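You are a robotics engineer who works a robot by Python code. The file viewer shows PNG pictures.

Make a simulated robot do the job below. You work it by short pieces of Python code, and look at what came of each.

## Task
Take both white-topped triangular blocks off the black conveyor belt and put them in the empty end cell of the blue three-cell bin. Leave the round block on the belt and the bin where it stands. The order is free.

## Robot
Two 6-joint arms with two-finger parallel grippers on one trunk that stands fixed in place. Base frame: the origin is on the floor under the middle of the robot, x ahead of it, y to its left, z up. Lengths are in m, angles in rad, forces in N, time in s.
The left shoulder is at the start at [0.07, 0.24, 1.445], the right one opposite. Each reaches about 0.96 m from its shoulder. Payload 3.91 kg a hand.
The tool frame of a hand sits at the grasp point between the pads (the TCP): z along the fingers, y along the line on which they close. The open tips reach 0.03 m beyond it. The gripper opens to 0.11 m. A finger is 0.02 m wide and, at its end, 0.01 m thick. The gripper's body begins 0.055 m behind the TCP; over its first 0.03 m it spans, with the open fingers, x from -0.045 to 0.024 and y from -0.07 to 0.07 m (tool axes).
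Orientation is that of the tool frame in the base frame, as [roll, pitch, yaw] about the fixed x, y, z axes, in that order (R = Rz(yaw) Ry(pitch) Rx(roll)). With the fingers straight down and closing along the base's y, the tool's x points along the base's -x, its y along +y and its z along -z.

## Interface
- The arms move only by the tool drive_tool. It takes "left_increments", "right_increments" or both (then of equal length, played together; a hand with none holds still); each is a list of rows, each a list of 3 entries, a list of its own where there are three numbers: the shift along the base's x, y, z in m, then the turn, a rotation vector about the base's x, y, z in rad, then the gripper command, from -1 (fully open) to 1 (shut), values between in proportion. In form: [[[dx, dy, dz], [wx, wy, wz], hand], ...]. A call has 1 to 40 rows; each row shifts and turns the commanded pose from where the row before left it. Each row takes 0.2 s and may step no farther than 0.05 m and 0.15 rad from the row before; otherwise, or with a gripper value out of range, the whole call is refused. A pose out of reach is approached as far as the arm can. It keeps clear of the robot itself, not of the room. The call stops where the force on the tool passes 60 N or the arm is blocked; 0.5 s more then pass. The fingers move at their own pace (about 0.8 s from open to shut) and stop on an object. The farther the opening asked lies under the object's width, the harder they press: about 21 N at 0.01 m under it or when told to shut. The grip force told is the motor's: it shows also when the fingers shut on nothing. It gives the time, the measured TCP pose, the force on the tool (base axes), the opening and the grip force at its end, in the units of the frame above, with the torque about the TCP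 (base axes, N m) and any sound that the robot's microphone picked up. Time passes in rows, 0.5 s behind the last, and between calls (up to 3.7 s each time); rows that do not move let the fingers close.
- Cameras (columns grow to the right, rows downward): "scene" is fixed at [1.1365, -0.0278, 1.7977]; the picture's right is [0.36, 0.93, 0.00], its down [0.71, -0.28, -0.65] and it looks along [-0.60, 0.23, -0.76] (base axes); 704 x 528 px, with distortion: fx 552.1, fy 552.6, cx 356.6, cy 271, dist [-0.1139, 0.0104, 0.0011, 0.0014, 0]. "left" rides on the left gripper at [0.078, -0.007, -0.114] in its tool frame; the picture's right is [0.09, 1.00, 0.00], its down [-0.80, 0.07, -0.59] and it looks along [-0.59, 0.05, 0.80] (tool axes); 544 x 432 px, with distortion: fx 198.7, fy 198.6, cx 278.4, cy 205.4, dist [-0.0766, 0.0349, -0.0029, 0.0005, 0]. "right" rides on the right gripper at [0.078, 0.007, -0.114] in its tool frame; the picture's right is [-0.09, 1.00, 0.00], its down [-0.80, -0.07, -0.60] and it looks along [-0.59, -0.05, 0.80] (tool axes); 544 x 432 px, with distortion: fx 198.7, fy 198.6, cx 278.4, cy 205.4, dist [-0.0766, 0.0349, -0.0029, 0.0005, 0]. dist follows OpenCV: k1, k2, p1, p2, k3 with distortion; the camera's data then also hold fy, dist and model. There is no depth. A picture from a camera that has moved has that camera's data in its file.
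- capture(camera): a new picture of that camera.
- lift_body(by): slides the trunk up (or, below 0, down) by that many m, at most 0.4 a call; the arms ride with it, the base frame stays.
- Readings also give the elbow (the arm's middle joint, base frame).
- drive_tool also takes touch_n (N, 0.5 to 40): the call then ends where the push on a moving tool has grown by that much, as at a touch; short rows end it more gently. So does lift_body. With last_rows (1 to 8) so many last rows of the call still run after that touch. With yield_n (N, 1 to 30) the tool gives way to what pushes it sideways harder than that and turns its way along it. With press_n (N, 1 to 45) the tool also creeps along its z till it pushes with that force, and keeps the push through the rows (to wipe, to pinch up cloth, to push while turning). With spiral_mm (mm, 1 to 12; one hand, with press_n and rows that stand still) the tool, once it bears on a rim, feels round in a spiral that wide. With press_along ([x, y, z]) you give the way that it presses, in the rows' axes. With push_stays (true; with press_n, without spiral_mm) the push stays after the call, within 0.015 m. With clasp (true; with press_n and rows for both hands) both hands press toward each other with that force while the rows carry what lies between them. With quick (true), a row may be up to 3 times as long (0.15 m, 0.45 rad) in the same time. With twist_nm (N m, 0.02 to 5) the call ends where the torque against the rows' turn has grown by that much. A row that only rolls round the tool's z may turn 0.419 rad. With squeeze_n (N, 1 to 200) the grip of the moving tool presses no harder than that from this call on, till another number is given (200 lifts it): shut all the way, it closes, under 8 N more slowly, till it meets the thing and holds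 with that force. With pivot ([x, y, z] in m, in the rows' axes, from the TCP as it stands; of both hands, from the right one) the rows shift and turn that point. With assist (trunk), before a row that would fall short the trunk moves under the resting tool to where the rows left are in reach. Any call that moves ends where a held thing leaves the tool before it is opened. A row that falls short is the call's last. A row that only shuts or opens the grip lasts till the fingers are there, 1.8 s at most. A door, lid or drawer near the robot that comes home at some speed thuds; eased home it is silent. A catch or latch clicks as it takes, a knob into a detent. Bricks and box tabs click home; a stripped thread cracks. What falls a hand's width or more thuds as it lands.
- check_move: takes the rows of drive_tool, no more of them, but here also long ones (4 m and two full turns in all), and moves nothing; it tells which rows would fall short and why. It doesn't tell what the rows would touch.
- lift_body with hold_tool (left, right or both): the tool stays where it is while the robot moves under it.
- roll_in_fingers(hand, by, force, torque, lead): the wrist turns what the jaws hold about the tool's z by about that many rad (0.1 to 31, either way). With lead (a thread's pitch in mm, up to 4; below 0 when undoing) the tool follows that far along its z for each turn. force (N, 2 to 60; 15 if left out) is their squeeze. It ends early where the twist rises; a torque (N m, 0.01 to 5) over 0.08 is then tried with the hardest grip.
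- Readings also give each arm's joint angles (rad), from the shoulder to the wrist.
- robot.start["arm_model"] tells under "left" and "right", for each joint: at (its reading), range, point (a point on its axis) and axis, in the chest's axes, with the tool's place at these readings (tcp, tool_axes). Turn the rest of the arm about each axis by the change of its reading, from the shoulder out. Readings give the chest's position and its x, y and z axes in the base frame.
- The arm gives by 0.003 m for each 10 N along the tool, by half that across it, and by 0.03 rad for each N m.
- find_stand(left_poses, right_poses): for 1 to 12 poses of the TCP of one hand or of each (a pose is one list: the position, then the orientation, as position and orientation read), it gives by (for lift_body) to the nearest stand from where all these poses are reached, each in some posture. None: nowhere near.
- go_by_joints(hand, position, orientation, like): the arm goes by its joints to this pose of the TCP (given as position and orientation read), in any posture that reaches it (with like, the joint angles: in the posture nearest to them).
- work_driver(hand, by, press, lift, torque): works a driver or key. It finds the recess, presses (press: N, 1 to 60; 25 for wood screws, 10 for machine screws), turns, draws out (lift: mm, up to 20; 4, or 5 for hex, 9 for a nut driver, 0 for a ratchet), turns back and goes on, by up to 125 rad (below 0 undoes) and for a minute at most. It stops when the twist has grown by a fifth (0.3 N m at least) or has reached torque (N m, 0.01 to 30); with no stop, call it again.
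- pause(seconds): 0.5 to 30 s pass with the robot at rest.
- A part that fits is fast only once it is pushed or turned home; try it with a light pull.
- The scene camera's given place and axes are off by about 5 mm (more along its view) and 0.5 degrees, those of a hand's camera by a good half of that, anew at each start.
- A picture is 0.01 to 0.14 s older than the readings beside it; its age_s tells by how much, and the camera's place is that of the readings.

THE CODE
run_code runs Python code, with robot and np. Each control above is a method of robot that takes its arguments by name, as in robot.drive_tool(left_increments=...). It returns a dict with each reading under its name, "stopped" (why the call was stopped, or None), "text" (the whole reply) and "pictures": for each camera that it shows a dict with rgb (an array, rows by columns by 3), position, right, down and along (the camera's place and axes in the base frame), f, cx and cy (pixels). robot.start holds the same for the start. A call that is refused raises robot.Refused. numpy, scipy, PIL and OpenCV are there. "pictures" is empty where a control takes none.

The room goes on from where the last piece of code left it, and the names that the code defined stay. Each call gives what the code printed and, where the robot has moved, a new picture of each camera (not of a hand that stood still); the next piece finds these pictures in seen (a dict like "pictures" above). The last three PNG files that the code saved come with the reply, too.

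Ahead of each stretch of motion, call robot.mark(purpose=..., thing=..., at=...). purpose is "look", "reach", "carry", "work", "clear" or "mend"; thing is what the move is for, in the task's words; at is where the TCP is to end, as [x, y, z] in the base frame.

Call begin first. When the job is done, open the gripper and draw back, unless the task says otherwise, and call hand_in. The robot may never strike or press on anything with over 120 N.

Request:
begin()

```text
The code runs in /workdir/runs/start0.
clock: 0.0
left_position: [0.4022, 0.5546, 1.084]
left_orientation: [-3.139, -0.002, 3.141]
left_wrist_force: [-0.6, -1.1, -0.1]
left_moment: [0.0, 0.0, 0.01]
left_width: 0.11
left_grasp_force: 0.0
left_joint angles: [-0.377, 1.454, 0.0, 1.894, 1.335, -1.25, 0.339]
left_elbow: [0.072, 0.6442, 1.3944]
right_position: [0.7238, -0.2388, 1.1019]
right_orientation: [-3.139, -0.002, -3.141]
right_wrist_force: [-0.2, 0.4, 0.1]
right_moment: [0.01, 0.0, 0.04]
right_width: 0.1099
right_grasp_force: 0.1
right_joint angles: [0.808, 0.002, 0.0, 1.154, 0.002, -1.96, 0.0]
right_elbow: [0.3791, -0.2387, 1.1757]
trunk travel left (down, up): [-0.94, 0.0]
chest position: [0.005, 0.002, 1.4445]
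chest axes: [[1.0, 0.0, -0.0029], [0.0, 1.0, -0.0016], [0.0029, 0.0016, 1.0]]
at 0 s; pictures: scene, right, left
```

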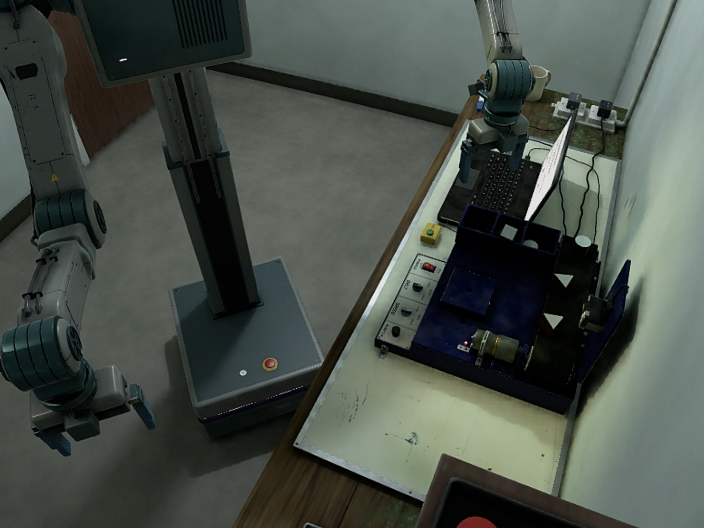

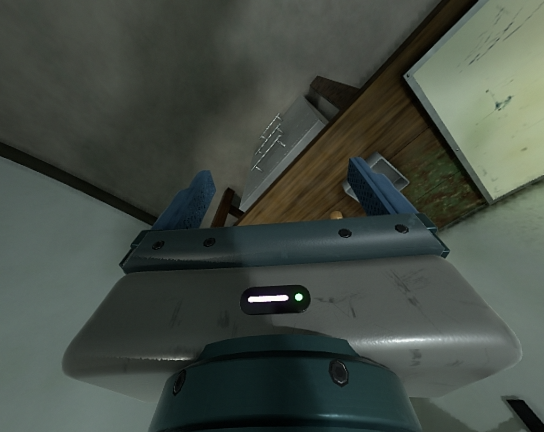

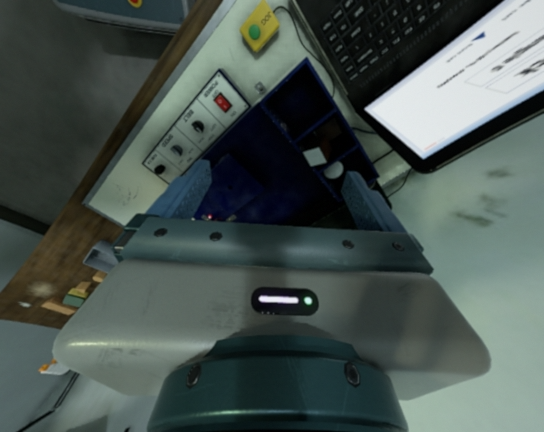

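```python
import cv2
from PIL import Image
print(robot.start.keys())
P=robot.start['pictures']
for k,v in P.items():
    print(k,{a:b for a,b in v.items() if a!='rgb'})
def crop(pic,box,s,name,gamma=0.55):
    im=pic['rgb'][box[1]:box[3],box[0]:box[2]].astype(np.float32)/255
    im=(im**gamma*255).astype(np.uint8)
    im=cv2.resize(im,None,fx=s,fy=s,interpolation=cv2.INTER_CUBIC)
    Image.fromarray(im).save(name)
crop(P['scene'],(420,170,660,420),4,'a.png')
crop(P['left'],(190,30,410,240),5,'b.png')
print(robot.start['arm_model'])
```

```text
dict_keys(['stopped', 'text', 'clock', 'left_position', 'left_orientation', 'left_wrist_force', 'left_moment', 'left_width', 'left_grasp_force', 'left_joint angles', 'left_elbow', 'right_position', 'right_orientation', 'right_wrist_force', 'right_moment', 'right_width', 'right_grasp_force', 'right_joint angles', 'right_elbow', 'trunk travel left (down, up)', 'chest position', 'chest axes', 'pictures', 'arm_model'])
scene {'position': array([ 1.1365, -0.0278,  1.7977]), 'right': array([0.3627, 0.9319, 0.    ]), 'down': array([ 0.7105, -0.2765, -0.6471]), 'along': array([-0.603 ,  0.2347, -0.7624]), 'f': 552.1, 'cx': 356.6, 'cy': 271.0, 'fy': 552.6, 'dist': array([-0.1139,  0.0104,  0.0011,  0.0014,  0.    ]), 'model': 'radial', 'age_s': 0.138}
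right {'position': array([ 0.6458, -0.2307,  1.2162]), 'right': array([ 8.610e-02,  9.963e-01, -9.000e-04]), 'down': array([ 0.8018, -0.0687,  0.5937]), 'along': array([ 0.5914, -0.0518, -0.8047]), 'f': 198.7, 'cx': 278.4, 'cy': 205.4, 'fy': 198.6, 'dist': array([-0.0766,  0.0349, -0.0029,  0.0005,  0.    ]), 'model': 'radial', 'age_s': 0.127}
left {'position': array([0.323 , 0.547 , 1.1974]), 'right': array([-0.088 ,  0.9961, -0.0019]), 'down': array([0.8012, 0.0719, 0.5939]), 'along': array([ 0.5918,  0.0507, -0.8045]), 'f': 198.7, 'cx': 278.4, 'cy': 205.4, 'fy': 198.6, 'dist': array([-0.0766,  0.0349, -0.0029,  0.0005,  0.    ]), 'model': 'radial', 'age_s': 0.11}
{'left': {'at': [-0.37664, 1.45299, 0.0, 1.89368, 1.33588, -1.25018, 0.33824], 'range': [[-1.15192, 2.96706], [-0.40143, 2.56563], [0.0, 0.0], [0.03491, 2.51327], [-2.86234, 2.86234], [-2.00713, 2.00713], [-3.00197, 3.00197]], 'point': [[0.0659, 0.1635, 0.0011], [0.0659, 0.2377, 0.0013], [0.0606, 0.3599, -0.012], [0.0669, 0.645, -0.0502], [0.1753, 0.6276, -0.0906], [0.3947, 0.5506, -0.167], [0.395, 0.5507, -0.222]], 'axis': [[0.0, -1.0, -0.0016], [0.9309, 0.0006, -0.3652], [0.0, 0.0, 0.0], [-0.3626, -0.116, -0.9247], [-0.8965, 0.3145, 0.3121], [-0.3321, -0.9433, -0.0032], [-0.0041, -0.0019, 1.0]], 'slides': [False, False, False, False, False, False, False], 'tcp': [0.3955, 0.551, -0.357], 'tool_axes': [[-1.0, 0.0002, -0.0041], [0.0002, 1.0, 0.0019], [0.0041, 0.0019, -1.0]]}, 'right': {'at': [0.80844, 0.00122, 0.0, 1.15314, 0.00157, -1.95966, 0.00017], 'range': [[-1.15192, 2.96706], [-0.40143, 2.56563], [0.0, 0.0], [0.03491, 2.51327], [-2.86234, 2.86234], [-2.00713, 2.00713], [-3.00197, 3.00197]], 'point': [[0.0659, -0.1681, 0.0006], [0.0659, -0.2423, 0.0005], [0.1551, -0.2423, -0.0842], [0.377, -0.2424, -0.2673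], [0.491, -0.2425, -0.2416], [0.7171, -0.2428, -0.1477], [0.7174, -0.2426, -0.2027]], 'axis': [[0.0, -1.0, -0.0016], [-0.6886, 0.0011, -0.7252], [0.0, 0.0, 0.0], [-0.0009, -1.0, -0.0007], [0.9235, -0.0011, 0.3836], [-0.0003, -1.0, -0.0022], [0.0047, 0.0022, -1.0]], 'slides': [False, False, False, False, False, False, False], 'tcp': [0.718, -0.2424, -0.3377], 'tool_axes': [[-1.0, 0.0006, -0.0047], [0.0005, 1.0, 0.0022], [0.0047, 0.0022, -1.0]]}}
at 0 s; pictures: a.png, b.png
```

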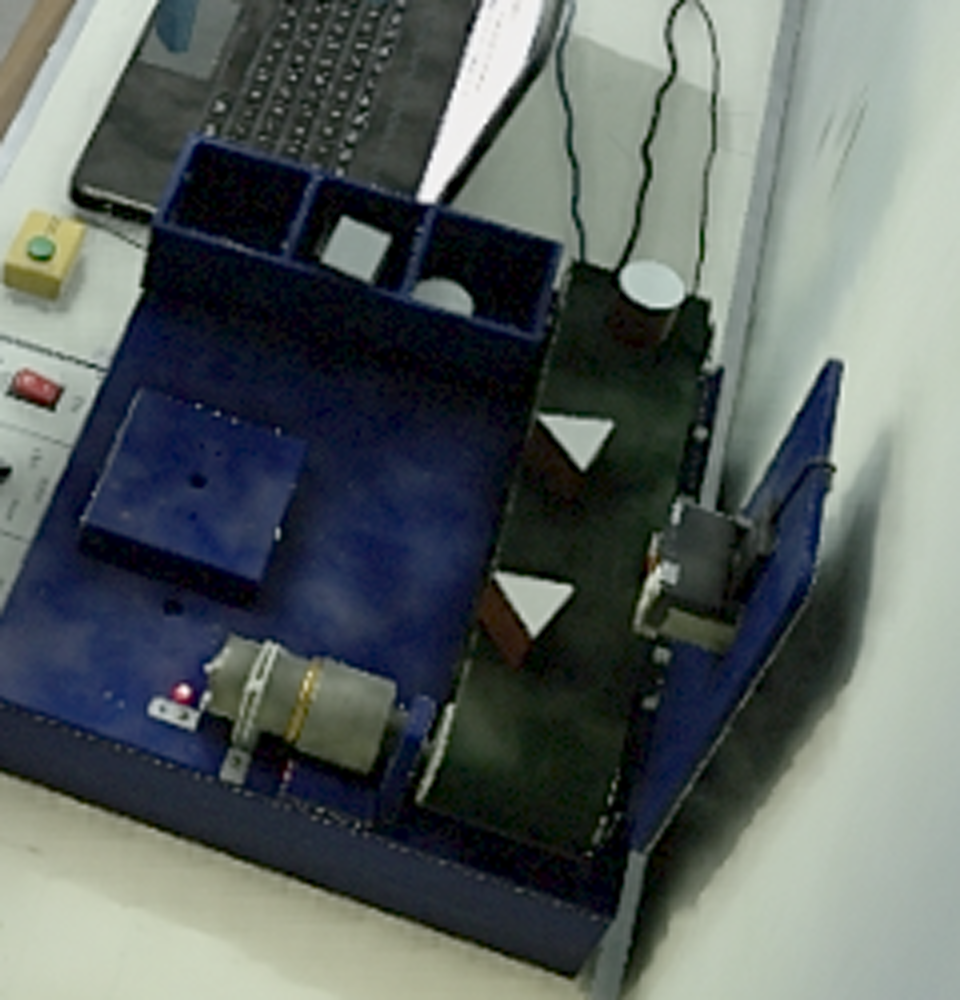

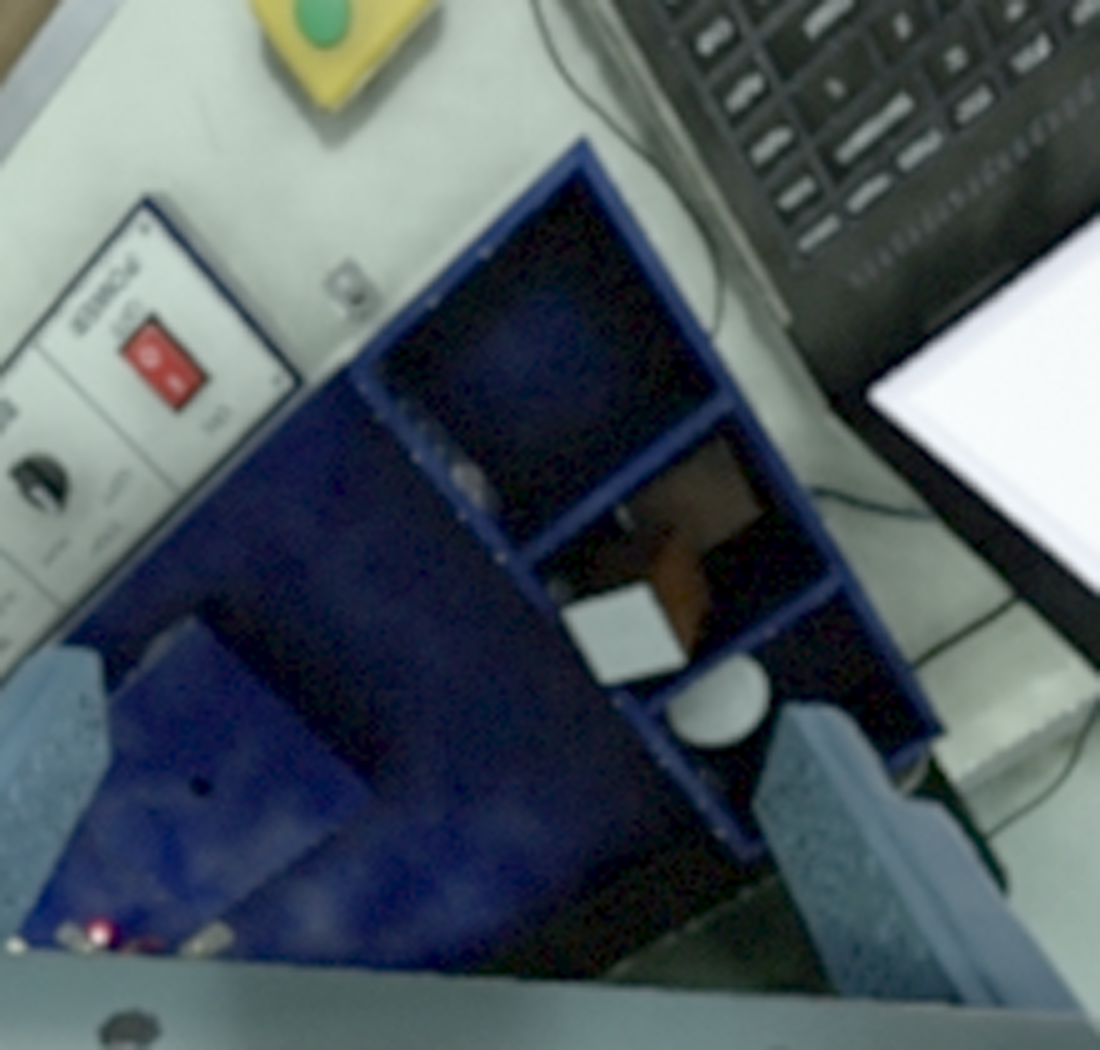

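```python
def avg(cam,n=8):
    ims=[];p=None
    for i in range(n):
        r=robot.capture(camera=cam); p=r['pictures'][cam]; ims.append(p['rgb'].astype(np.float32))
    p=dict(p); p['rgb']=np.mean(ims,0); return p
def ray(p,uv):
    K=np.array([[p['f'],0,p['cx']],[0,p['fy'],p['cy']],[0,0,1.]])
    n=cv2.undistortPointsIter(np.array([[uv]],float),K,np.array(p['dist'],float),None,None,(3,100,1e-9))[0,0]
    d=n[0]*np.array(p['right'])+n[1]*np.array(p['down'])+np.array(p['along'])
    return np.array(p['position']),d/np.linalg.norm(d)
def tri(*obs):
    A=np.zeros((3,3));b=np.zeros(3);rs=[ray(*o) for o in obs]
    for o,d in rs:
        M=np.eye(3)-np.outer(d,d);A+=M;b+=M@o
    x=np.linalg.solve(A,b)
    return x,[round(float(np.linalg.norm(np.cross(x-o,d))),4) for o,d in rs]
def onz(p,uv,z):
    o,d=ray(p,uv);return o+d*(z-o[2])/d[2]
def proj(p,X):
    X=np.atleast_2d(np.array(X,float))-p['position']
    c=np.stack([X@p['right'],X@p['down'],X@p['along']],1)
    K=np.array([[p['f'],0,p['cx']],[0,p['fy'],p['cy']],[0,0,1.]])
    return cv2.projectPoints(c,np.zeros(3),np.zeros(3),K,np.array(p['dist'],float))[0][:,0]
S=avg('scene');L=avg('left')
print(np.abs(S['rgb']-P['scene']['rgb']).mean())
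def cs(x,y,box=(420,170),s=4): return (box[0]+(x+.5)/s-.5,box[1]+(y+.5)/s-.5)
def cl(x,y): return cs(x,y,(190,30),5)
np.set_printoptions(precision=4,suppress=True)
pairs={'rim far-left':((195,136),(585,140)),'rim near-left':((153,222),(352,370)),'rim far-right':((563,243),(943,730)),'rim near-right':((538,340),(750,860)),
'sq':((356,248),(625,632)),'green':((41,247),(323,15)),'red':((36,387),(164,362)),'hole':((198,481),(200,786)),'led':((183,692),(101,933)),'screen':((422,200),(870,398))}
for k,(a,b) in pairs.items(): print(k,*tri((S,cs(*a)),(L,cl(*b))))
crop(S,(520,220,640,400),7,'a.png')
crop(S,(445,190,575,275),8,'b.png',0.45)
crop(L,(190,30,410,240),5,'c.png',0.45)
```

```text
0.645604
rim far-left [0.3151 0.5823 0.8878] [0.0007, 0.0007]
rim near-left [0.3733 0.5238 0.889 ] [0.001, 0.001]
rim far-right [0.4723 0.7414 0.8853] [0.0027, 0.0027]
rim near-right [0.5322 0.6838 0.8869] [0.0006, 0.0006]
sq [0.4413 0.6156 0.8987] [0.0012, 0.0012]
green [0.2871 0.504  0.7932] [0.0009, 0.0009]
red [0.3921 0.448  0.7941] [0.0002, 0.0002]
hole [0.534  0.4684 0.8609] [0.0005, 0.0005]
led [0.6373 0.4087 0.8338] [0.0003, 0.0003]
screen [0.3779 0.704  0.8442] [0.0115, 0.0115]
at 0 s; pictures: a.png, b.png, c.png
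```

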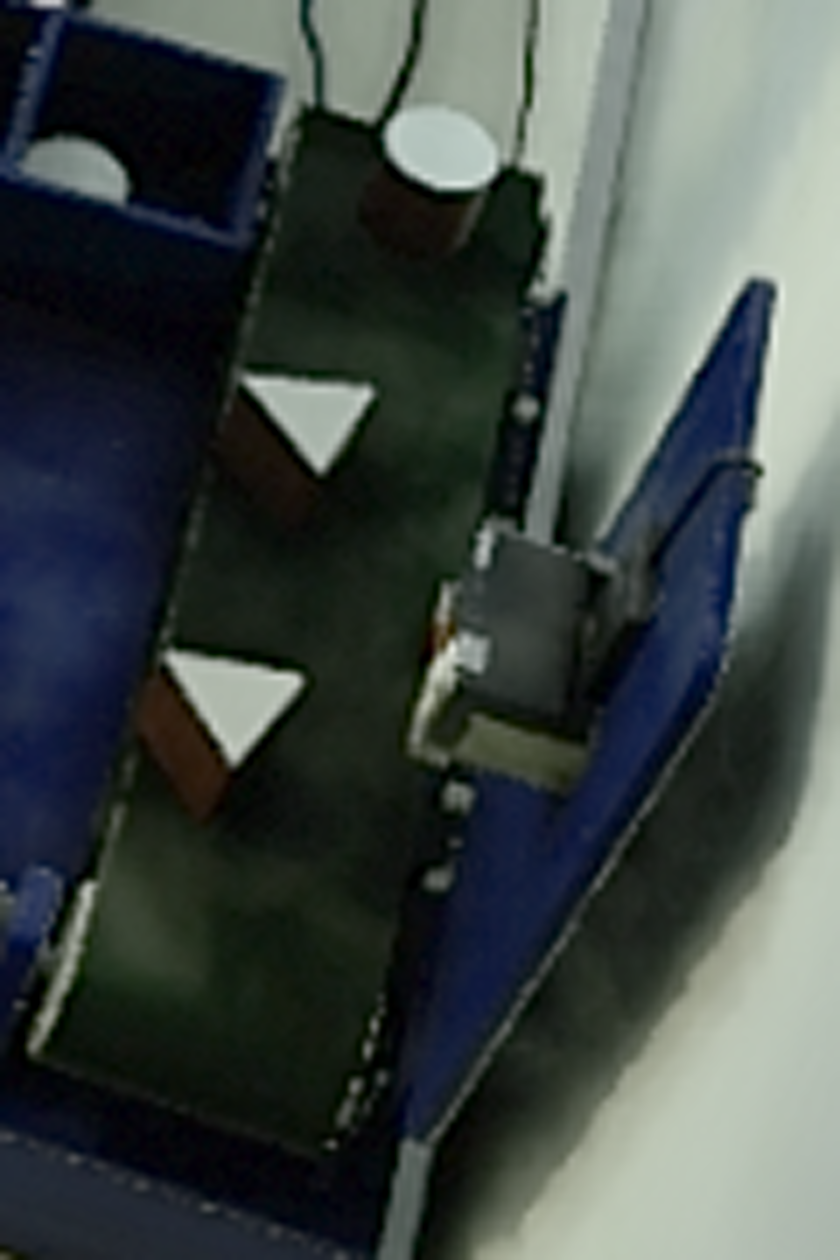

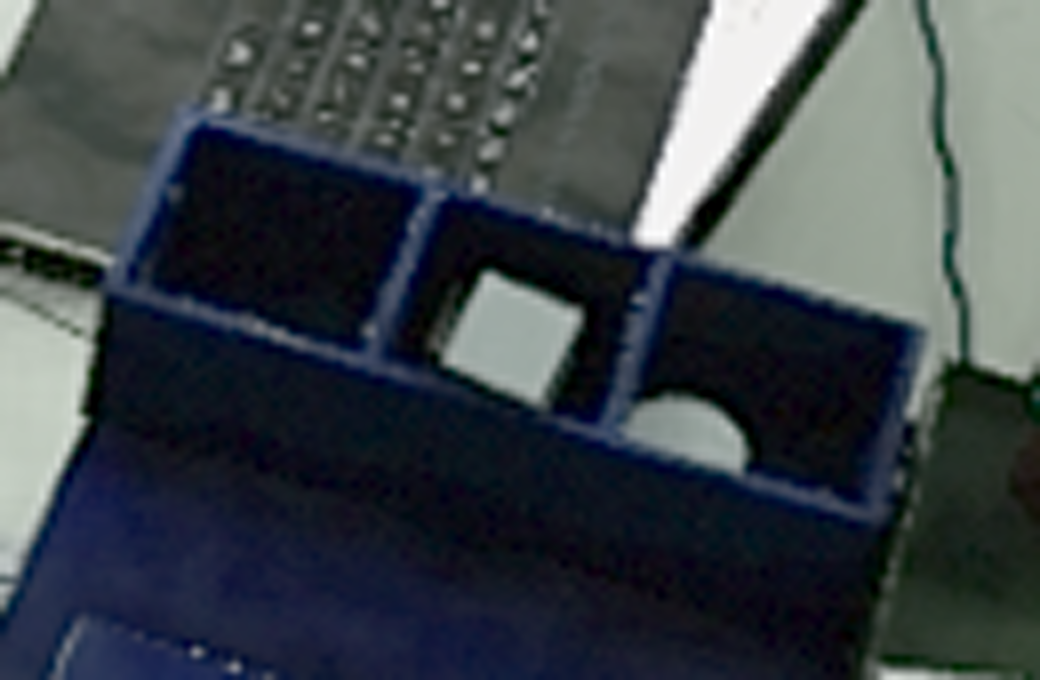

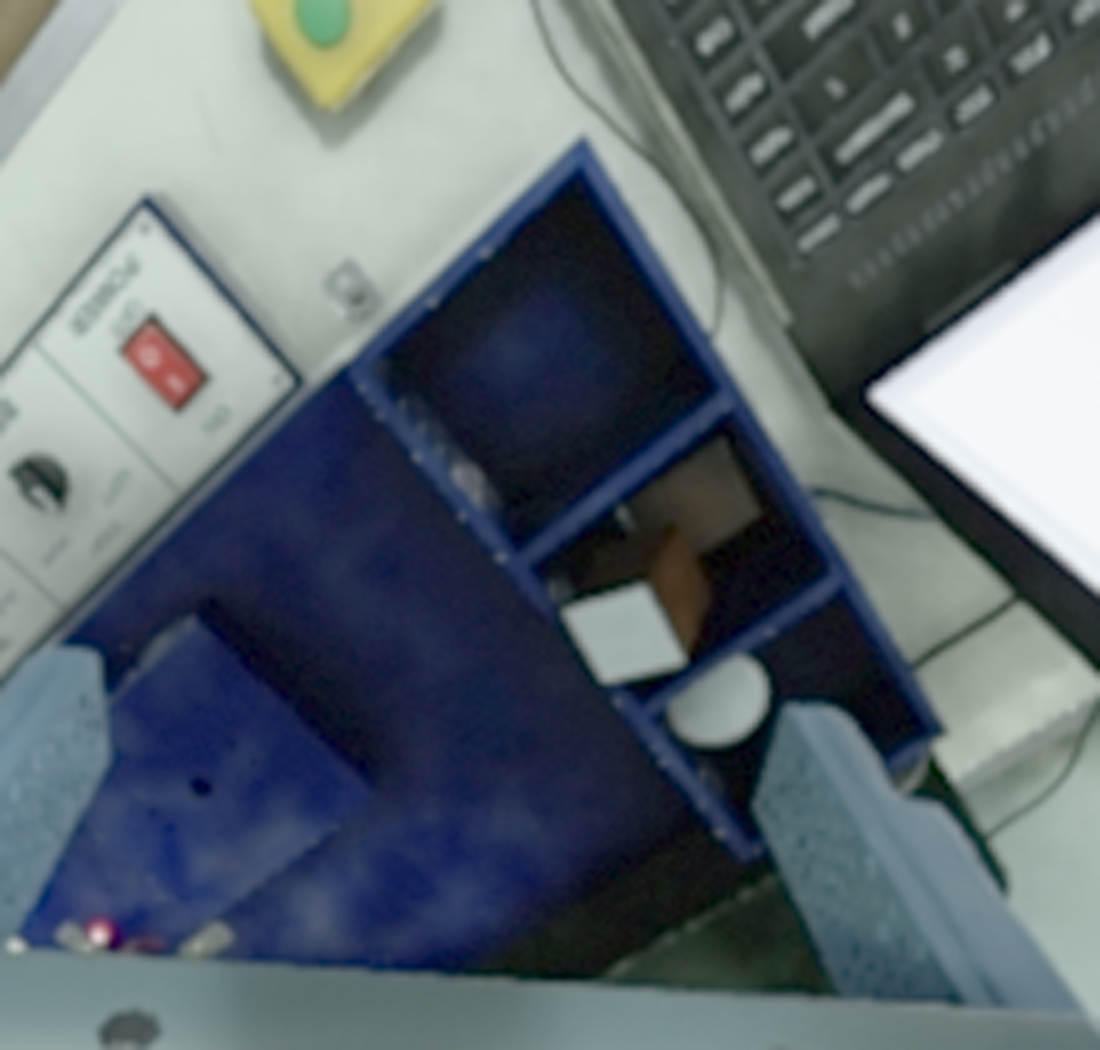

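```python
U=np.array([1,1,0])/2**.5;V=np.array([1,-1,0])/2**.5
def uvz(x): return np.array([x@U,x@V,x[2]])
def ca(x,y): return cs(x,y,(520,220),7)
def cb(x,y): return cs(x,y,(445,190),8)
print('belt corner',tri((S,ca(303,105)),(L,cl(930,752))))
print('round in bin',tri((S,cb(685,445)),(L,cl(718,697))))
print('deck corner?',[uvz(onz(S,cb(95,420),z)) for z in (0.82,0.83,0.84)],uvz(np.array([0.3733,0.5238,0.889])))
for z in (0.84,0.85,0.86,0.87,0.88):
    print(z,'S',uvz(onz(S,ca(303,105),z)),uvz(onz(S,ca(165,640),z)),'L',uvz(onz(L,cl(605,977),z)),uvz(onz(L,cl(775,875),z)),uvz(onz(L,cl(1000,865),z)))
for z in (0.88,0.89,0.90,0.91):
    for T in ([(241,376),(377,385),(322,479)],[(163,651),(308,675),(232,770)]):
        X=np.array([onz(S,ca(*t),z) for t in T]);print(z,X.mean(0),uvz(X.mean(0)),np.linalg.norm(X-np.roll(X,1,0),axis=1))
for z in (0.85,0.86,0.87): print(onz(S,ca(202,822),z),onz(S,ca(232,770),0.9))
crop(S,(430,60,660,260),5,'a.png',0.6)
crop(L,(300,0,544,240),4,'b.png',0.7)
```

```text
belt corner (array([0.4833, 0.7421, 0.8815]), [0.0026, 0.0026])
round in bin (array([0.4746, 0.6612, 0.8687]), [0.0013, 0.0013])
deck corner? [array([ 0.6357, -0.1191,  0.82  ]), array([ 0.6372, -0.1095,  0.83  ]), array([ 0.6387, -0.0999,  0.84  ])] [ 0.6343 -0.1064  0.889 ]
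0.84 S [ 0.8722 -0.2316  0.84  ] [0.8728 0.0203 0.84  ] L [ 0.9122 -0.0103  0.84  ] [ 0.9107 -0.1038  0.84  ] [ 0.9723 -0.1857  0.84  ]
0.85 S [ 0.8713 -0.2206  0.85  ] [0.8719 0.0287 0.85  ] L [ 0.9039 -0.0144  0.85  ] [ 0.9024 -0.1053  0.85  ] [ 0.9623 -0.185   0.85  ]
0.86 S [ 0.8704 -0.2095  0.86  ] [0.871  0.0371 0.86  ] L [ 0.8956 -0.0186  0.86  ] [ 0.8942 -0.1069  0.86  ] [ 0.9523 -0.1842  0.86  ]
0.87 S [ 0.8694 -0.1985  0.87  ] [0.8701 0.0455 0.87  ] L [ 0.8872 -0.0227  0.87  ] [ 0.8859 -0.1084  0.87  ] [ 0.9423 -0.1834  0.87  ]
0.88 S [ 0.8685 -0.1875  0.88  ] [0.8691 0.0538 0.88  ] L [ 0.8789 -0.0269  0.88  ] [ 0.8776 -0.1099  0.88  ] [ 0.9323 -0.1827  0.88  ]
0.88 [0.5954 0.6704 0.88  ] [ 0.8951 -0.053   0.88  ] [0.0444 0.0434 0.0466]
0.88 [0.6783 0.584  0.88  ] [0.8926 0.0667 0.88  ] [0.0441 0.043  0.0455]
0.89 [0.6013 0.6628 0.89  ] [ 0.8939 -0.0435  0.89  ] [0.0439 0.0429 0.0461]
0.89 [0.6833 0.5773 0.89  ] [0.8914 0.075  0.89  ] [0.0436 0.0426 0.045 ]
0.9 [0.6072 0.6552 0.9   ] [ 0.8927 -0.0339  0.9   ] [0.0435 0.0425 0.0456]
0.9 [0.6883 0.5707 0.9   ] [0.8902 0.0832 0.9   ] [0.0431 0.0421 0.0446]
0.91 [0.6131 0.6476 0.91  ] [ 0.8915 -0.0244  0.91  ] [0.043  0.042  0.0451]
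0.91 [0.6933 0.564  0.91  ] [0.889  0.0914 0.91  ] [0.0426 0.0416 0.0441]
[0.6977 0.5692 0.85  ] [0.7092 0.5557 0.9   ]
[0.7024 0.5629 0.86  ] [0.7092 0.5557 0.9   ]
[0.707  0.5566 0.87  ] [0.7092 0.5557 0.9   ]
at 0 s; pictures: a.png, b.png
```

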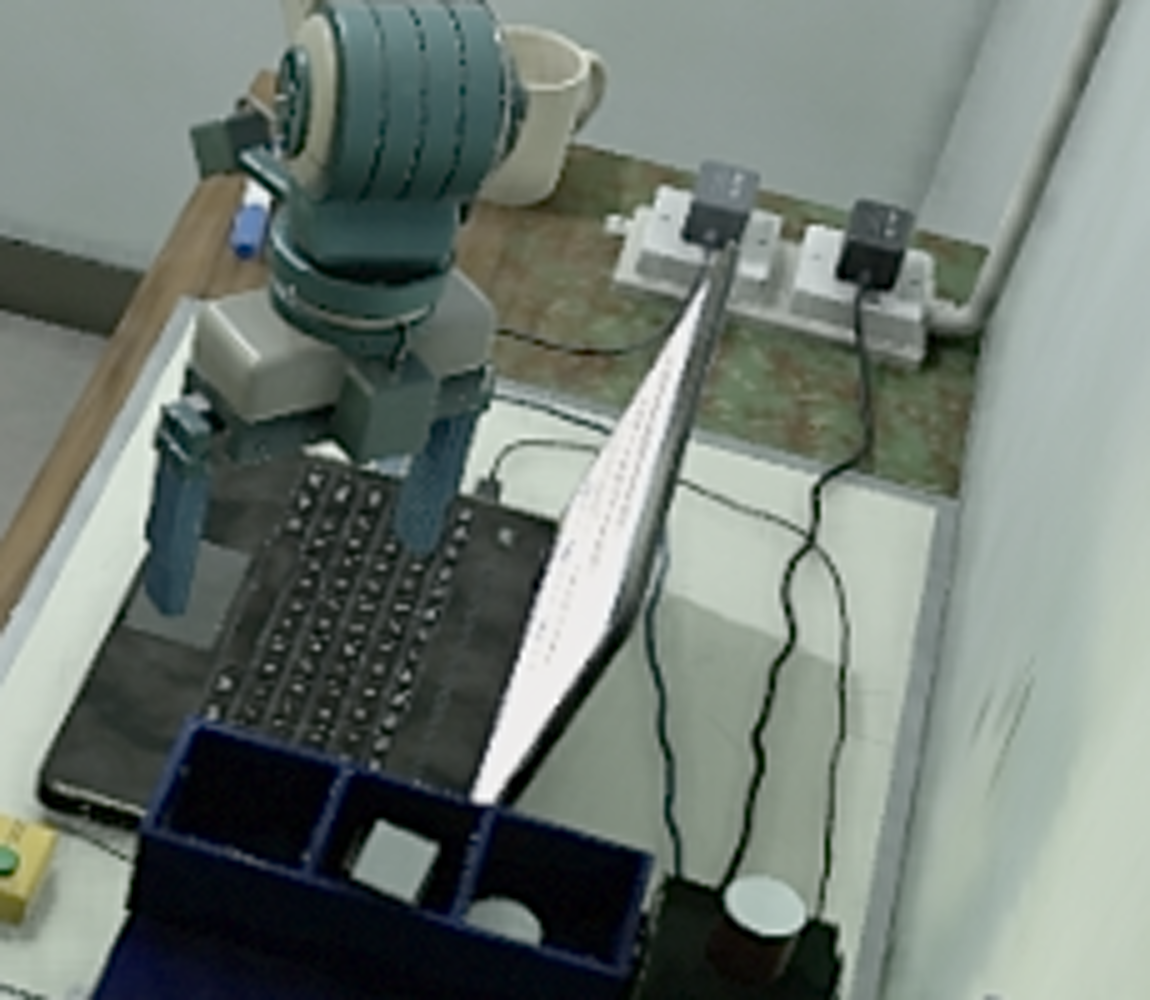

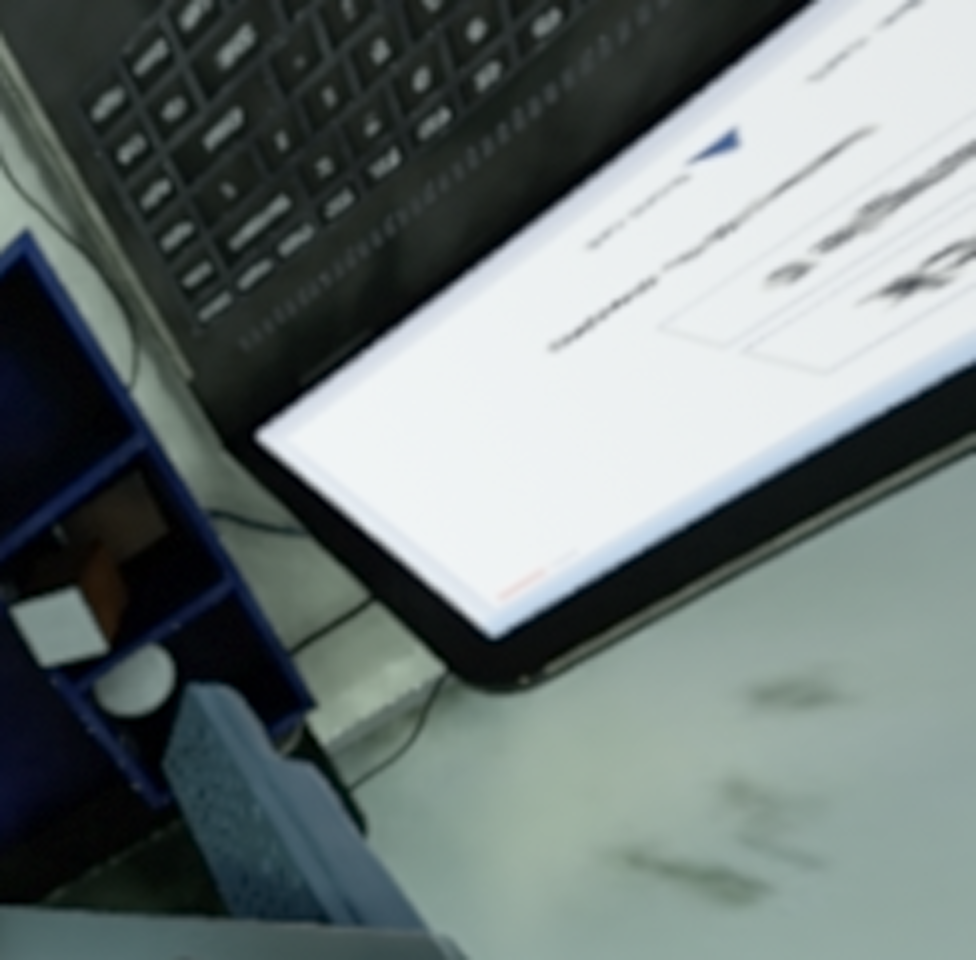

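```python
def onu(p,uv,u):
    o,d=ray(p,uv);return o+d*(u-o@U)/(d@U)
print('lid corner',[ (uvz(a),b) for a,b in [tri((S,cs(622,630,(430,60),5)),(L,cs(510,688,(300,0),4)))]])
for n,q in {'plate far top':(765,283),'plate near top':(728,670),'plate near bottom':(420,1140),'sensor a':(480,525),'sensor b':(455,690),'sensor c':(590,740),'sensor d':(412,750),'beltR':(540,180),'beltR2':(330,1145)}.items():
    print(n,[uvz(onz(S,ca(*q),z)) for z in (0.835,0.885,0.95,1.0,1.05)])
for T in ([(241,376),(377,385),(322,479)],[(163,651),(308,675),(232,770)]):
    X=np.array([onz(S,ca(*t),0.915) for t in T]);c=X.mean(0);print(c,uvz(c),np.degrees(np.arctan2(*(X-c)[:,1::-1].T)))
R=avg('right')
crop(S,(0,300,180,470),6,'a.png',0.6)
crop(R,(100,130,470,300),3,'b.png',0.7)
crop(L,(100,130,470,300),3,'c.png',0.7)
```

```text
lid corner [(array([ 0.8146, -0.2288,  0.9804]), [0.0016, 0.0016])]
plate far top [array([ 1.0371, -0.2188,  0.835 ]), array([ 1.0239, -0.1647,  0.885 ]), array([ 1.0068, -0.0943,  0.95  ]), array([ 0.9937, -0.0402,  1.    ]), array([0.9806, 0.014 , 1.05  ])]
plate near top [array([ 1.0427, -0.0443,  0.835 ]), array([1.0293, 0.0008, 0.885 ]), array([1.0118, 0.0594, 0.95  ]), array([0.9984, 0.1044, 1.    ]), array([0.9849, 0.1495, 1.05  ])]
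plate near bottom [array([0.9781, 0.1626, 0.835 ]), array([0.968 , 0.1969, 0.885 ]), array([0.9549, 0.2415, 0.95  ]), array([0.9448, 0.2758, 1.    ]), array([0.9347, 0.3101, 1.05  ])]
sensor a [array([ 0.9595, -0.0709,  0.835 ]), array([ 0.9504, -0.0245,  0.885 ]), array([0.9385, 0.0359, 0.95  ]), array([0.9294, 0.0824, 1.    ]), array([0.9203, 0.1288, 1.05  ])]
sensor b [array([ 0.962 , -0.0013,  0.835 ]), array([0.9528, 0.0415, 0.885 ]), array([0.9408, 0.0972, 0.95  ]), array([0.9315, 0.14  , 1.    ]), array([0.9223, 0.1828, 1.05  ])]
sensor c [array([1.0047, 0.0009, 0.835 ]), array([0.9933, 0.0436, 0.885 ]), array([0.9784, 0.0992, 0.95  ]), array([0.9669, 0.1419, 1.    ]), array([0.9554, 0.1846, 1.05  ])]
sensor d [array([0.9531, 0.027 , 0.835 ]), array([0.9443, 0.0684, 0.885 ]), array([0.9329, 0.1222, 0.95  ]), array([0.9241, 0.1635, 1.    ]), array([0.9153, 0.2049, 1.05  ])]
beltR [array([ 0.9569, -0.2354,  0.835 ]), array([ 0.9479, -0.1804,  0.885 ]), array([ 0.9362, -0.1089,  0.95  ]), array([ 0.9272, -0.0539,  1.    ]), array([0.9183, 0.0011, 1.05  ])]
beltR2 [array([0.954 , 0.1743, 0.835 ]), array([0.9452, 0.208 , 0.885 ]), array([0.9337, 0.2519, 0.95  ]), array([0.9249, 0.2856, 1.    ]), array([0.9161, 0.3193, 1.05  ])]
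[0.6161 0.6438 0.915 ] [ 0.8909 -0.0196  0.915 ] [-148.5481   94.5354  -29.3604]
[0.6958 0.5607 0.915 ] [0.8885 0.0956 0.915 ] [-155.327    87.37    -35.5943]
at 0 s; pictures: a.png, b.png, c.png
```

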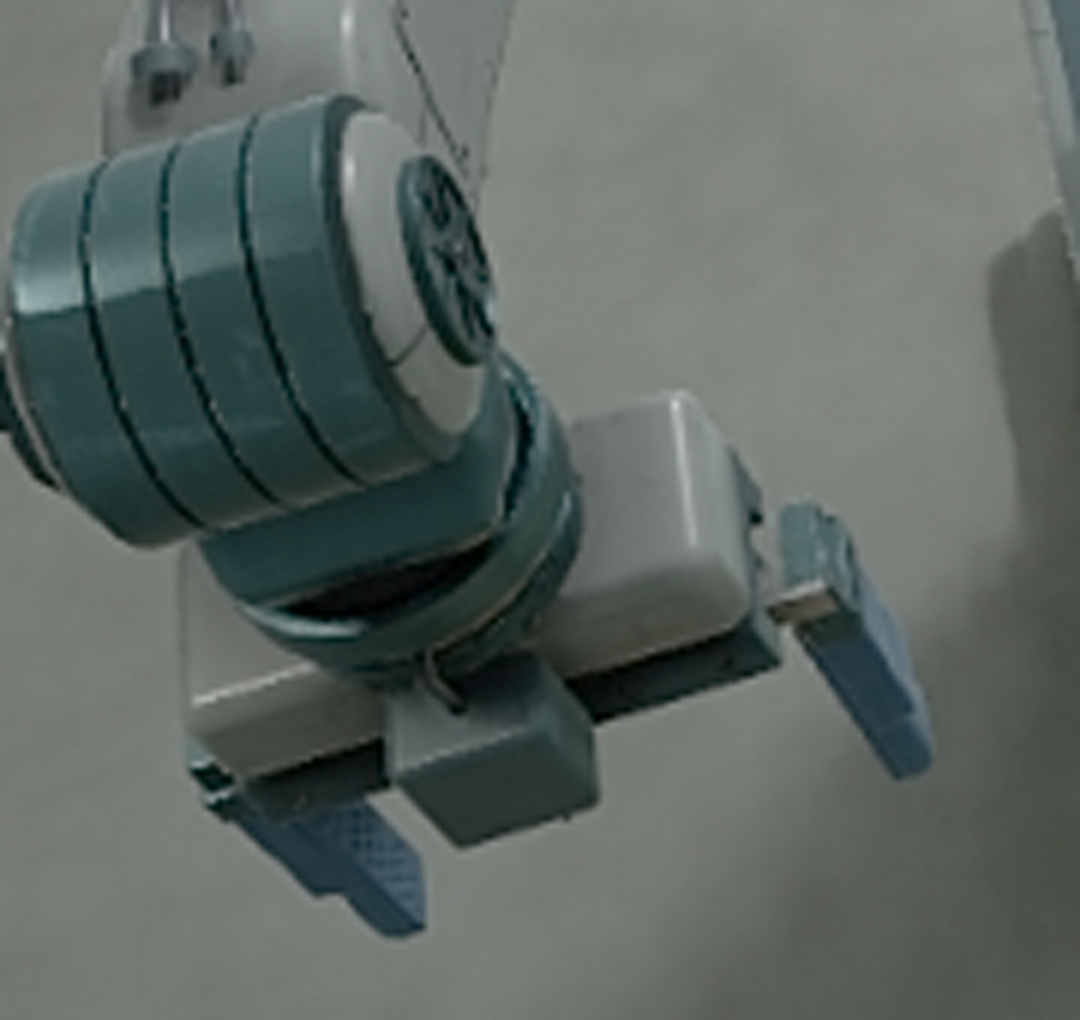

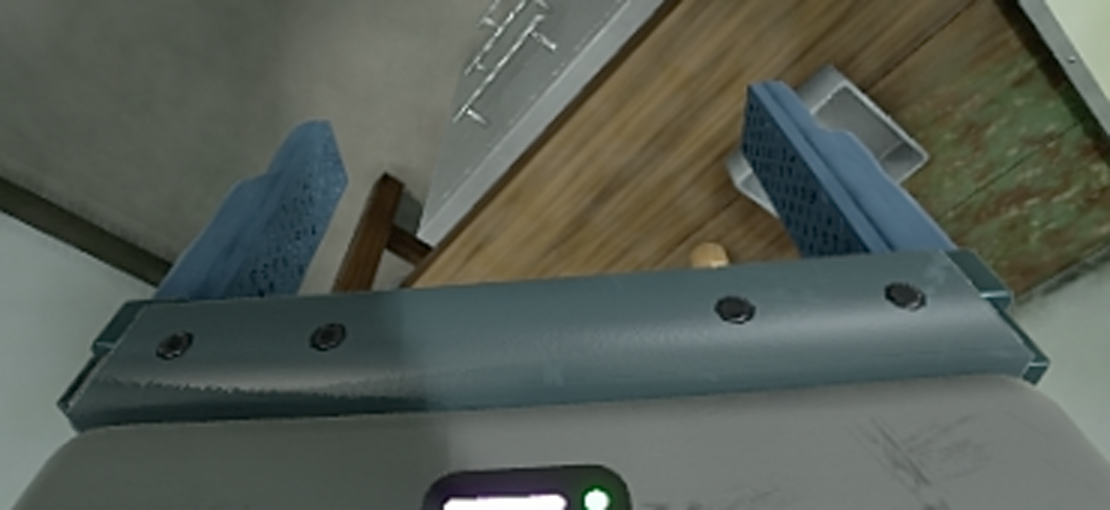

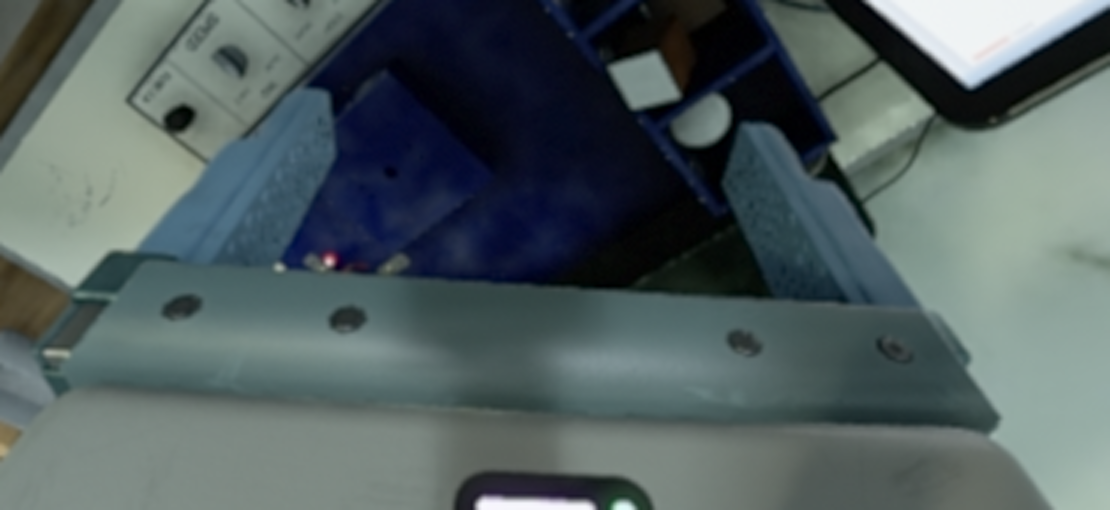

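```python
from scipy.spatial.transform import Rotation as Ro
def tool_x(p,uv,pos,ori,x):
    o,d=ray(p,uv);M=Ro.from_euler('xyz',ori).as_matrix();o=M.T@(o-pos);d=M.T@d;return o+d*(x-o[0])/d[0]
st=robot.start
for q in [(748,86),(780,82),(797,95),(818,127),(850,133),(895,180),(955,248),(868,252),(328,121),(305,123),(283,143),(267,174),(236,184),(155,297)]:
    print(q,tool_x(R,cs(*q,(100,130),3),st['right_position'],st['right_orientation'],0.01))
print('cell inner')
for q in [(580,168),(378,367),(517,548),(722,388)]: print(uvz(onz(L,cl(*q),0.888)))
for q in [(585,139),(350,370),(943,730),(750,860)]: print('outer',uvz(onz(L,cl(*q),0.888)))
for q in [(198,127),(133,280),(365,345),(420,188)]: print(uvz(onz(S,cb(*q),0.888)))
def ori(yawdeg): return [np.pi,0,np.radians(yawdeg)-np.pi]
for pos,y in [((0.616,0.644,0.925),62),((0.696,0.561,0.925),55),((0.696,0.561,0.925),-5),((0.616,0.644,0.925),2),((0.37,0.58,0.88),45),((0.37,0.58,1.0),45)]:
    print(pos,y,robot.find_stand(left_poses=[list(pos)+ori(y)])['text'])
```

```text
(748, 86) [0.01   0.0591 0.0349]
(780, 82) [0.01   0.068  0.0359]
(797, 95) [0.01   0.0695 0.0273]
(818, 127) [0.01   0.0681 0.0096]
(850, 133) [0.01   0.074  0.0057]
(895, 180) [ 0.01    0.0745 -0.0146]
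(955, 248) [ 0.01    0.0744 -0.0366]
(868, 252) [ 0.01    0.0595 -0.0359]
(328, 121) [ 0.01   -0.0556  0.0344]
(305, 123) [ 0.01   -0.0622  0.0344]
(283, 143) [ 0.01   -0.0647  0.0233]
(267, 174) [ 0.01   -0.0631  0.0075]
(236, 184) [ 0.01   -0.0696  0.0039]
(155, 297) [ 0.01   -0.0691 -0.0353]
cell inner
[ 0.6379 -0.1843  0.888 ]
[ 0.6396 -0.1127  0.888 ]
[ 0.7061 -0.1112  0.888 ]
[ 0.7068 -0.185   0.888 ]
outer [ 0.6337 -0.1889  0.888 ]
outer [ 0.635  -0.1061  0.888 ]
outer [ 0.8531 -0.1886  0.888 ]
outer [ 0.8584 -0.1072  0.888 ]
[ 0.6391 -0.1836  0.888 ]
[ 0.6398 -0.1123  0.888 ]
[ 0.7092 -0.1142  0.888 ]
[ 0.7077 -0.1853  0.888 ]
(0.616, 0.644, 0.925) 62 by: -0.3
(0.696, 0.561, 0.925) 55 by: -0.3
(0.696, 0.561, 0.925) -5 by: -0.3
(0.616, 0.644, 0.925) 2 by: -0.3
(0.37, 0.58, 0.88) 45 by: 0.0
(0.37, 0.58, 1.0) 45 by: 0.0
at 0 s; pictures: scene
```

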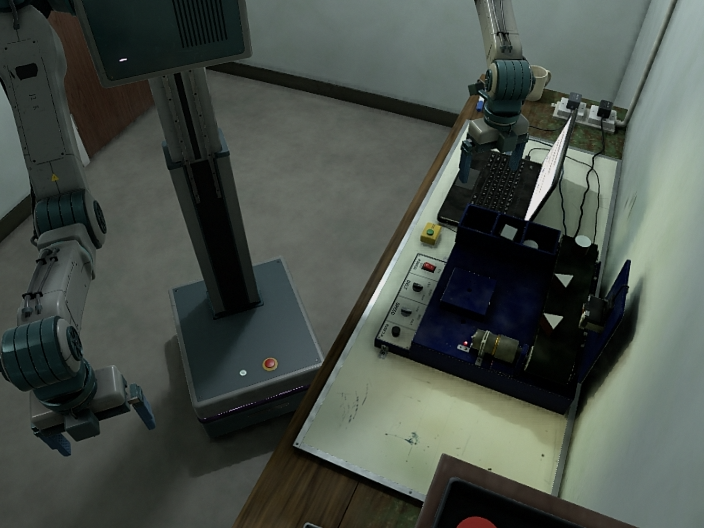

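```python
from scipy.optimize import least_squares
am=st['arm_model']['left']
CH=np.array(st['chest position']);CA=np.array(st['chest axes']).T
def fk(q,dz=0):
    Rm=np.eye(3);t=np.zeros(3);pts=[]
    for i in range(7):
        p=np.array(am['point'][i]);a=np.array(am['axis'][i]);pts.append(Rm@p+t)
        Ri=Ro.from_rotvec(a*(q[i]-am['at'][i])).as_matrix()
        t=t+Rm@(p-Ri@p);Rm=Rm@Ri
    o=CH+[0,0,dz]
    return CA@(Rm@np.array(am['tcp'])+t)+o,CA@Rm@np.array(am['tool_axes']).T,[CA@p+o for p in pts]
def ik(pos,y,dz,q0=None):
    Rt=Ro.from_euler('xyz',ori(y)).as_matrix();idx=[0,1,3,4,5,6]
    q0=np.array(am['at'] if q0 is None else q0);rg=np.array(am['range'])[idx]
    def f(x):
        q=np.zeros(7);q[idx]=x;p,M,_=fk(q,dz);return np.r_[p-pos,0.3*Ro.from_matrix(M@Rt.T).as_rotvec()]
    s=least_squares(f,q0[idx],bounds=(rg[:,0],rg[:,1]));q=np.zeros(7);q[idx]=s.x
    return q,np.linalg.norm(s.fun),fk(q,dz)[2][3]
for dz in (-0.1,-0.15,-0.2,-0.25,-0.3):
    print(dz)
    for pos,y in [((0.4022,0.5546,1.084),0),((0.616,0.644,0.925),62),((0.696,0.561,0.925),55),((0.696,0.561,1.0),55),((0.37,0.58,0.88),45),((0.37,0.58,1.0),45)]:
        q,e,el=ik(np.array(pos),y,dz);print('  ',pos,q,round(e,4),el,uvz(el))
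print('table edge',uvz(onz(S,(300,408),0.76)),uvz(onz(S,(440,150),0.76)))
print('board corner',tri((S,(294,446)),(R,(404,75))))
```

```text
-0.1
   (0.4022, 0.5546, 1.084) [-0.2074  1.5708  0.      1.9167  1.502  -1.4175  0.3524] 0.0236 [0.0904 0.6498 1.3411] [ 0.5234 -0.3955  1.3411]
   (0.616, 0.644, 0.925) [ 0.6781  0.6598  0.      0.8619  0.4992 -1.6464  0.6703] 0.0 [0.2896 0.4911 1.1054] [ 0.552  -0.1424  1.1054]
   (0.696, 0.561, 0.925) [ 0.8649  0.4748  0.      0.6791  0.3013 -1.5997  0.5959] 0.0 [0.3613 0.4272 1.1238] [ 0.5575 -0.0466  1.1238]
   (0.696, 0.561, 1.0) [ 0.8873  0.5039  0.      0.8395  0.317  -1.78    0.6238] 0.0 [0.3618 0.4377 1.1339] [ 0.5654 -0.0537  1.1339]
   (0.37, 0.58, 0.88) [-0.3703  1.16    0.      1.7344  1.1083 -1.2697  0.9422] 0.0 [0.0303 0.6157 1.1854] [ 0.4567 -0.4139  1.1854]
   (0.37, 0.58, 1.0) [-0.4662  1.5708  0.      1.8443  1.4392 -1.1754  1.0882] 0.0312 [0.0888 0.6498 1.3363] [ 0.5222 -0.3967  1.3363]
-0.15
   (0.4022, 0.5546, 1.084) [-0.0627  1.5708  0.      1.9225  1.5521 -1.5636  0.3522] 0.029 [0.0908 0.6498 1.294 ] [ 0.5237 -0.3952  1.294 ]
   (0.616, 0.644, 0.925) [ 0.6959  0.6922  0.      0.9581  0.5218 -1.7563  0.6992] 0.0 [0.2885 0.5014 1.0657] [ 0.5586 -0.1506  1.0657]
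   (0.696, 0.561, 0.925) [ 0.8737  0.4952  0.      0.7963  0.3138 -1.7242  0.6168] 0.0 [0.3603 0.4346 1.0788] [ 0.562  -0.0525  1.0788]
   (0.696, 0.561, 1.0) [ 0.9288  0.5181  0.      0.9029  0.3169 -1.8822  0.6317] 0.0 [0.3681 0.4428 1.0978] [ 0.5734 -0.0529  1.0978]
   (0.37, 0.58, 0.88) [-0.5915  1.5118  0.      1.8194  1.3516 -1.014   1.0788] 0.0 [0.074 0.649 1.264] [ 0.5113 -0.4066  1.264 ]
   (0.37, 0.58, 1.0) [-0.3246  1.5708  0.      1.8581  1.4807 -1.3426  1.0861] 0.0473 [0.0898 0.6498 1.2889] [ 0.523  -0.3959  1.2889]
-0.2
   (0.4022, 0.5546, 1.084) [ 0.0839  1.5708  0.      1.9221  1.6026 -1.7001  0.3526] 0.0286 [0.0908 0.6498 1.2469] [ 0.5236 -0.3953  1.2469]
   (0.616, 0.644, 0.925) [ 0.7345  0.719   0.      1.0256  0.5349 -1.8581  0.7178] 0.0 [0.2924 0.5098 1.0296] [ 0.5673 -0.1537  1.0296]
   (0.696, 0.561, 0.925) [ 0.9058  0.5116  0.      0.8748  0.3181 -1.8325  0.6288] 0.0 [0.3645 0.4405 1.0402] [ 0.5692 -0.0537  1.0402]
   (0.696, 0.561, 1.0) [ 0.9865  0.5273  0.      0.94    0.3065 -1.974   0.6313] 0.0 [0.3774 0.446  1.0663] [ 0.5823 -0.0485  1.0663]
   (0.37, 0.58, 0.88) [-0.52    1.5708  0.      1.838   1.4235 -1.1089  1.0896] 0.0232 [0.0883 0.6498 1.2353] [ 0.5219 -0.397   1.2353]
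   (0.37, 0.58, 1.0) [-0.1747  1.5708  0.      1.8674  1.525  -1.5061  1.0855] 0.0575 [0.0906 0.6498 1.2417] [ 0.5235 -0.3954  1.2417]
-0.25
   (0.4022, 0.5546, 1.084) [ 0.2286  1.5708  0.      1.9154  1.6515 -1.8244  0.3534] 0.0223 [0.0903 0.6498 1.1997] [ 0.5233 -0.3956  1.1997]
   (0.616, 0.644, 0.925) [ 0.7917  0.7384  0.      1.0695  0.5353 -1.9543  0.7256] 0.0 [0.3006 0.5157 0.9963] [ 0.5772 -0.1521  0.9963]
   (0.696, 0.561, 0.925) [ 0.9558  0.5234  0.      0.9245  0.3131 -1.9293  0.6325] 0.0 [0.3724 0.4447 1.0065] [ 0.5778 -0.0511  1.0065]
   (0.696, 0.561, 1.0) [-1.027   2.5656  0.      1.0252  2.8423 -1.0179  0.6087] 0.0204 [0.3756 0.463  1.356 ] [ 0.593  -0.0618  1.356 ]
   (0.37, 0.58, 0.88) [-0.3824  1.5708  0.      1.853   1.4637 -1.2759  1.0868] 0.0416 [0.0894 0.6498 1.1878] [ 0.5227 -0.3962  1.1878]
   (0.37, 0.58, 1.0) [-0.0196  1.5708  0.      1.8712  1.5711 -1.6613  1.0859] 0.0615 [0.0909 0.6498 1.1948] [ 0.5237 -0.3952  1.1948]
-0.3
   (0.4022, 0.5546, 1.084) [ 0.3678  1.5708  0.      1.9032  1.6969 -1.9347  0.3545] 0.0102 [0.0895 0.6498 1.1524] [ 0.5227 -0.3962  1.1524]
   (0.616, 0.644, 0.925) [-0.976   2.3923  0.      1.0925  2.6684 -0.9927  0.6984] 0.0 [0.3309 0.519  1.2969] [ 0.6009 -0.133   1.2969]
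   (0.696, 0.561, 0.925) [ 1.0239  0.5291  0.      0.9409  0.2952 -2.0071  0.6253] 0.0024 [0.3835 0.4467 0.9781] [ 0.5871 -0.0447  0.9781]
   (0.696, 0.561, 1.0) [-0.9486  2.5656  0.      1.0209  2.8145 -1.0946  0.6228] 0.0215 [0.3621 0.463  1.3294] [ 0.5834 -0.0714  1.3294]
   (0.37, 0.58, 0.88) [-0.2355  1.5708  0.      1.8643  1.507  -1.4414  1.0856] 0.0542 [0.0903 0.6498 1.1406] [ 0.5233 -0.3956  1.1406]
   (0.37, 0.58, 1.0) [ 0.137   1.5708  0.      1.8689  1.6172 -1.8048  1.087 ] 0.0591 [0.0907 0.6498 1.1479] [ 0.5236 -0.3953  1.1479]
table edge [0.4713 0.4007 0.76  ] [ 0.4676 -0.5298  0.76  ]
board corner (array([0.6866, 0.0153, 0.7545]), [0.0018, 0.0018])
at 0 s; pictures: none, as the robot has not moved
```

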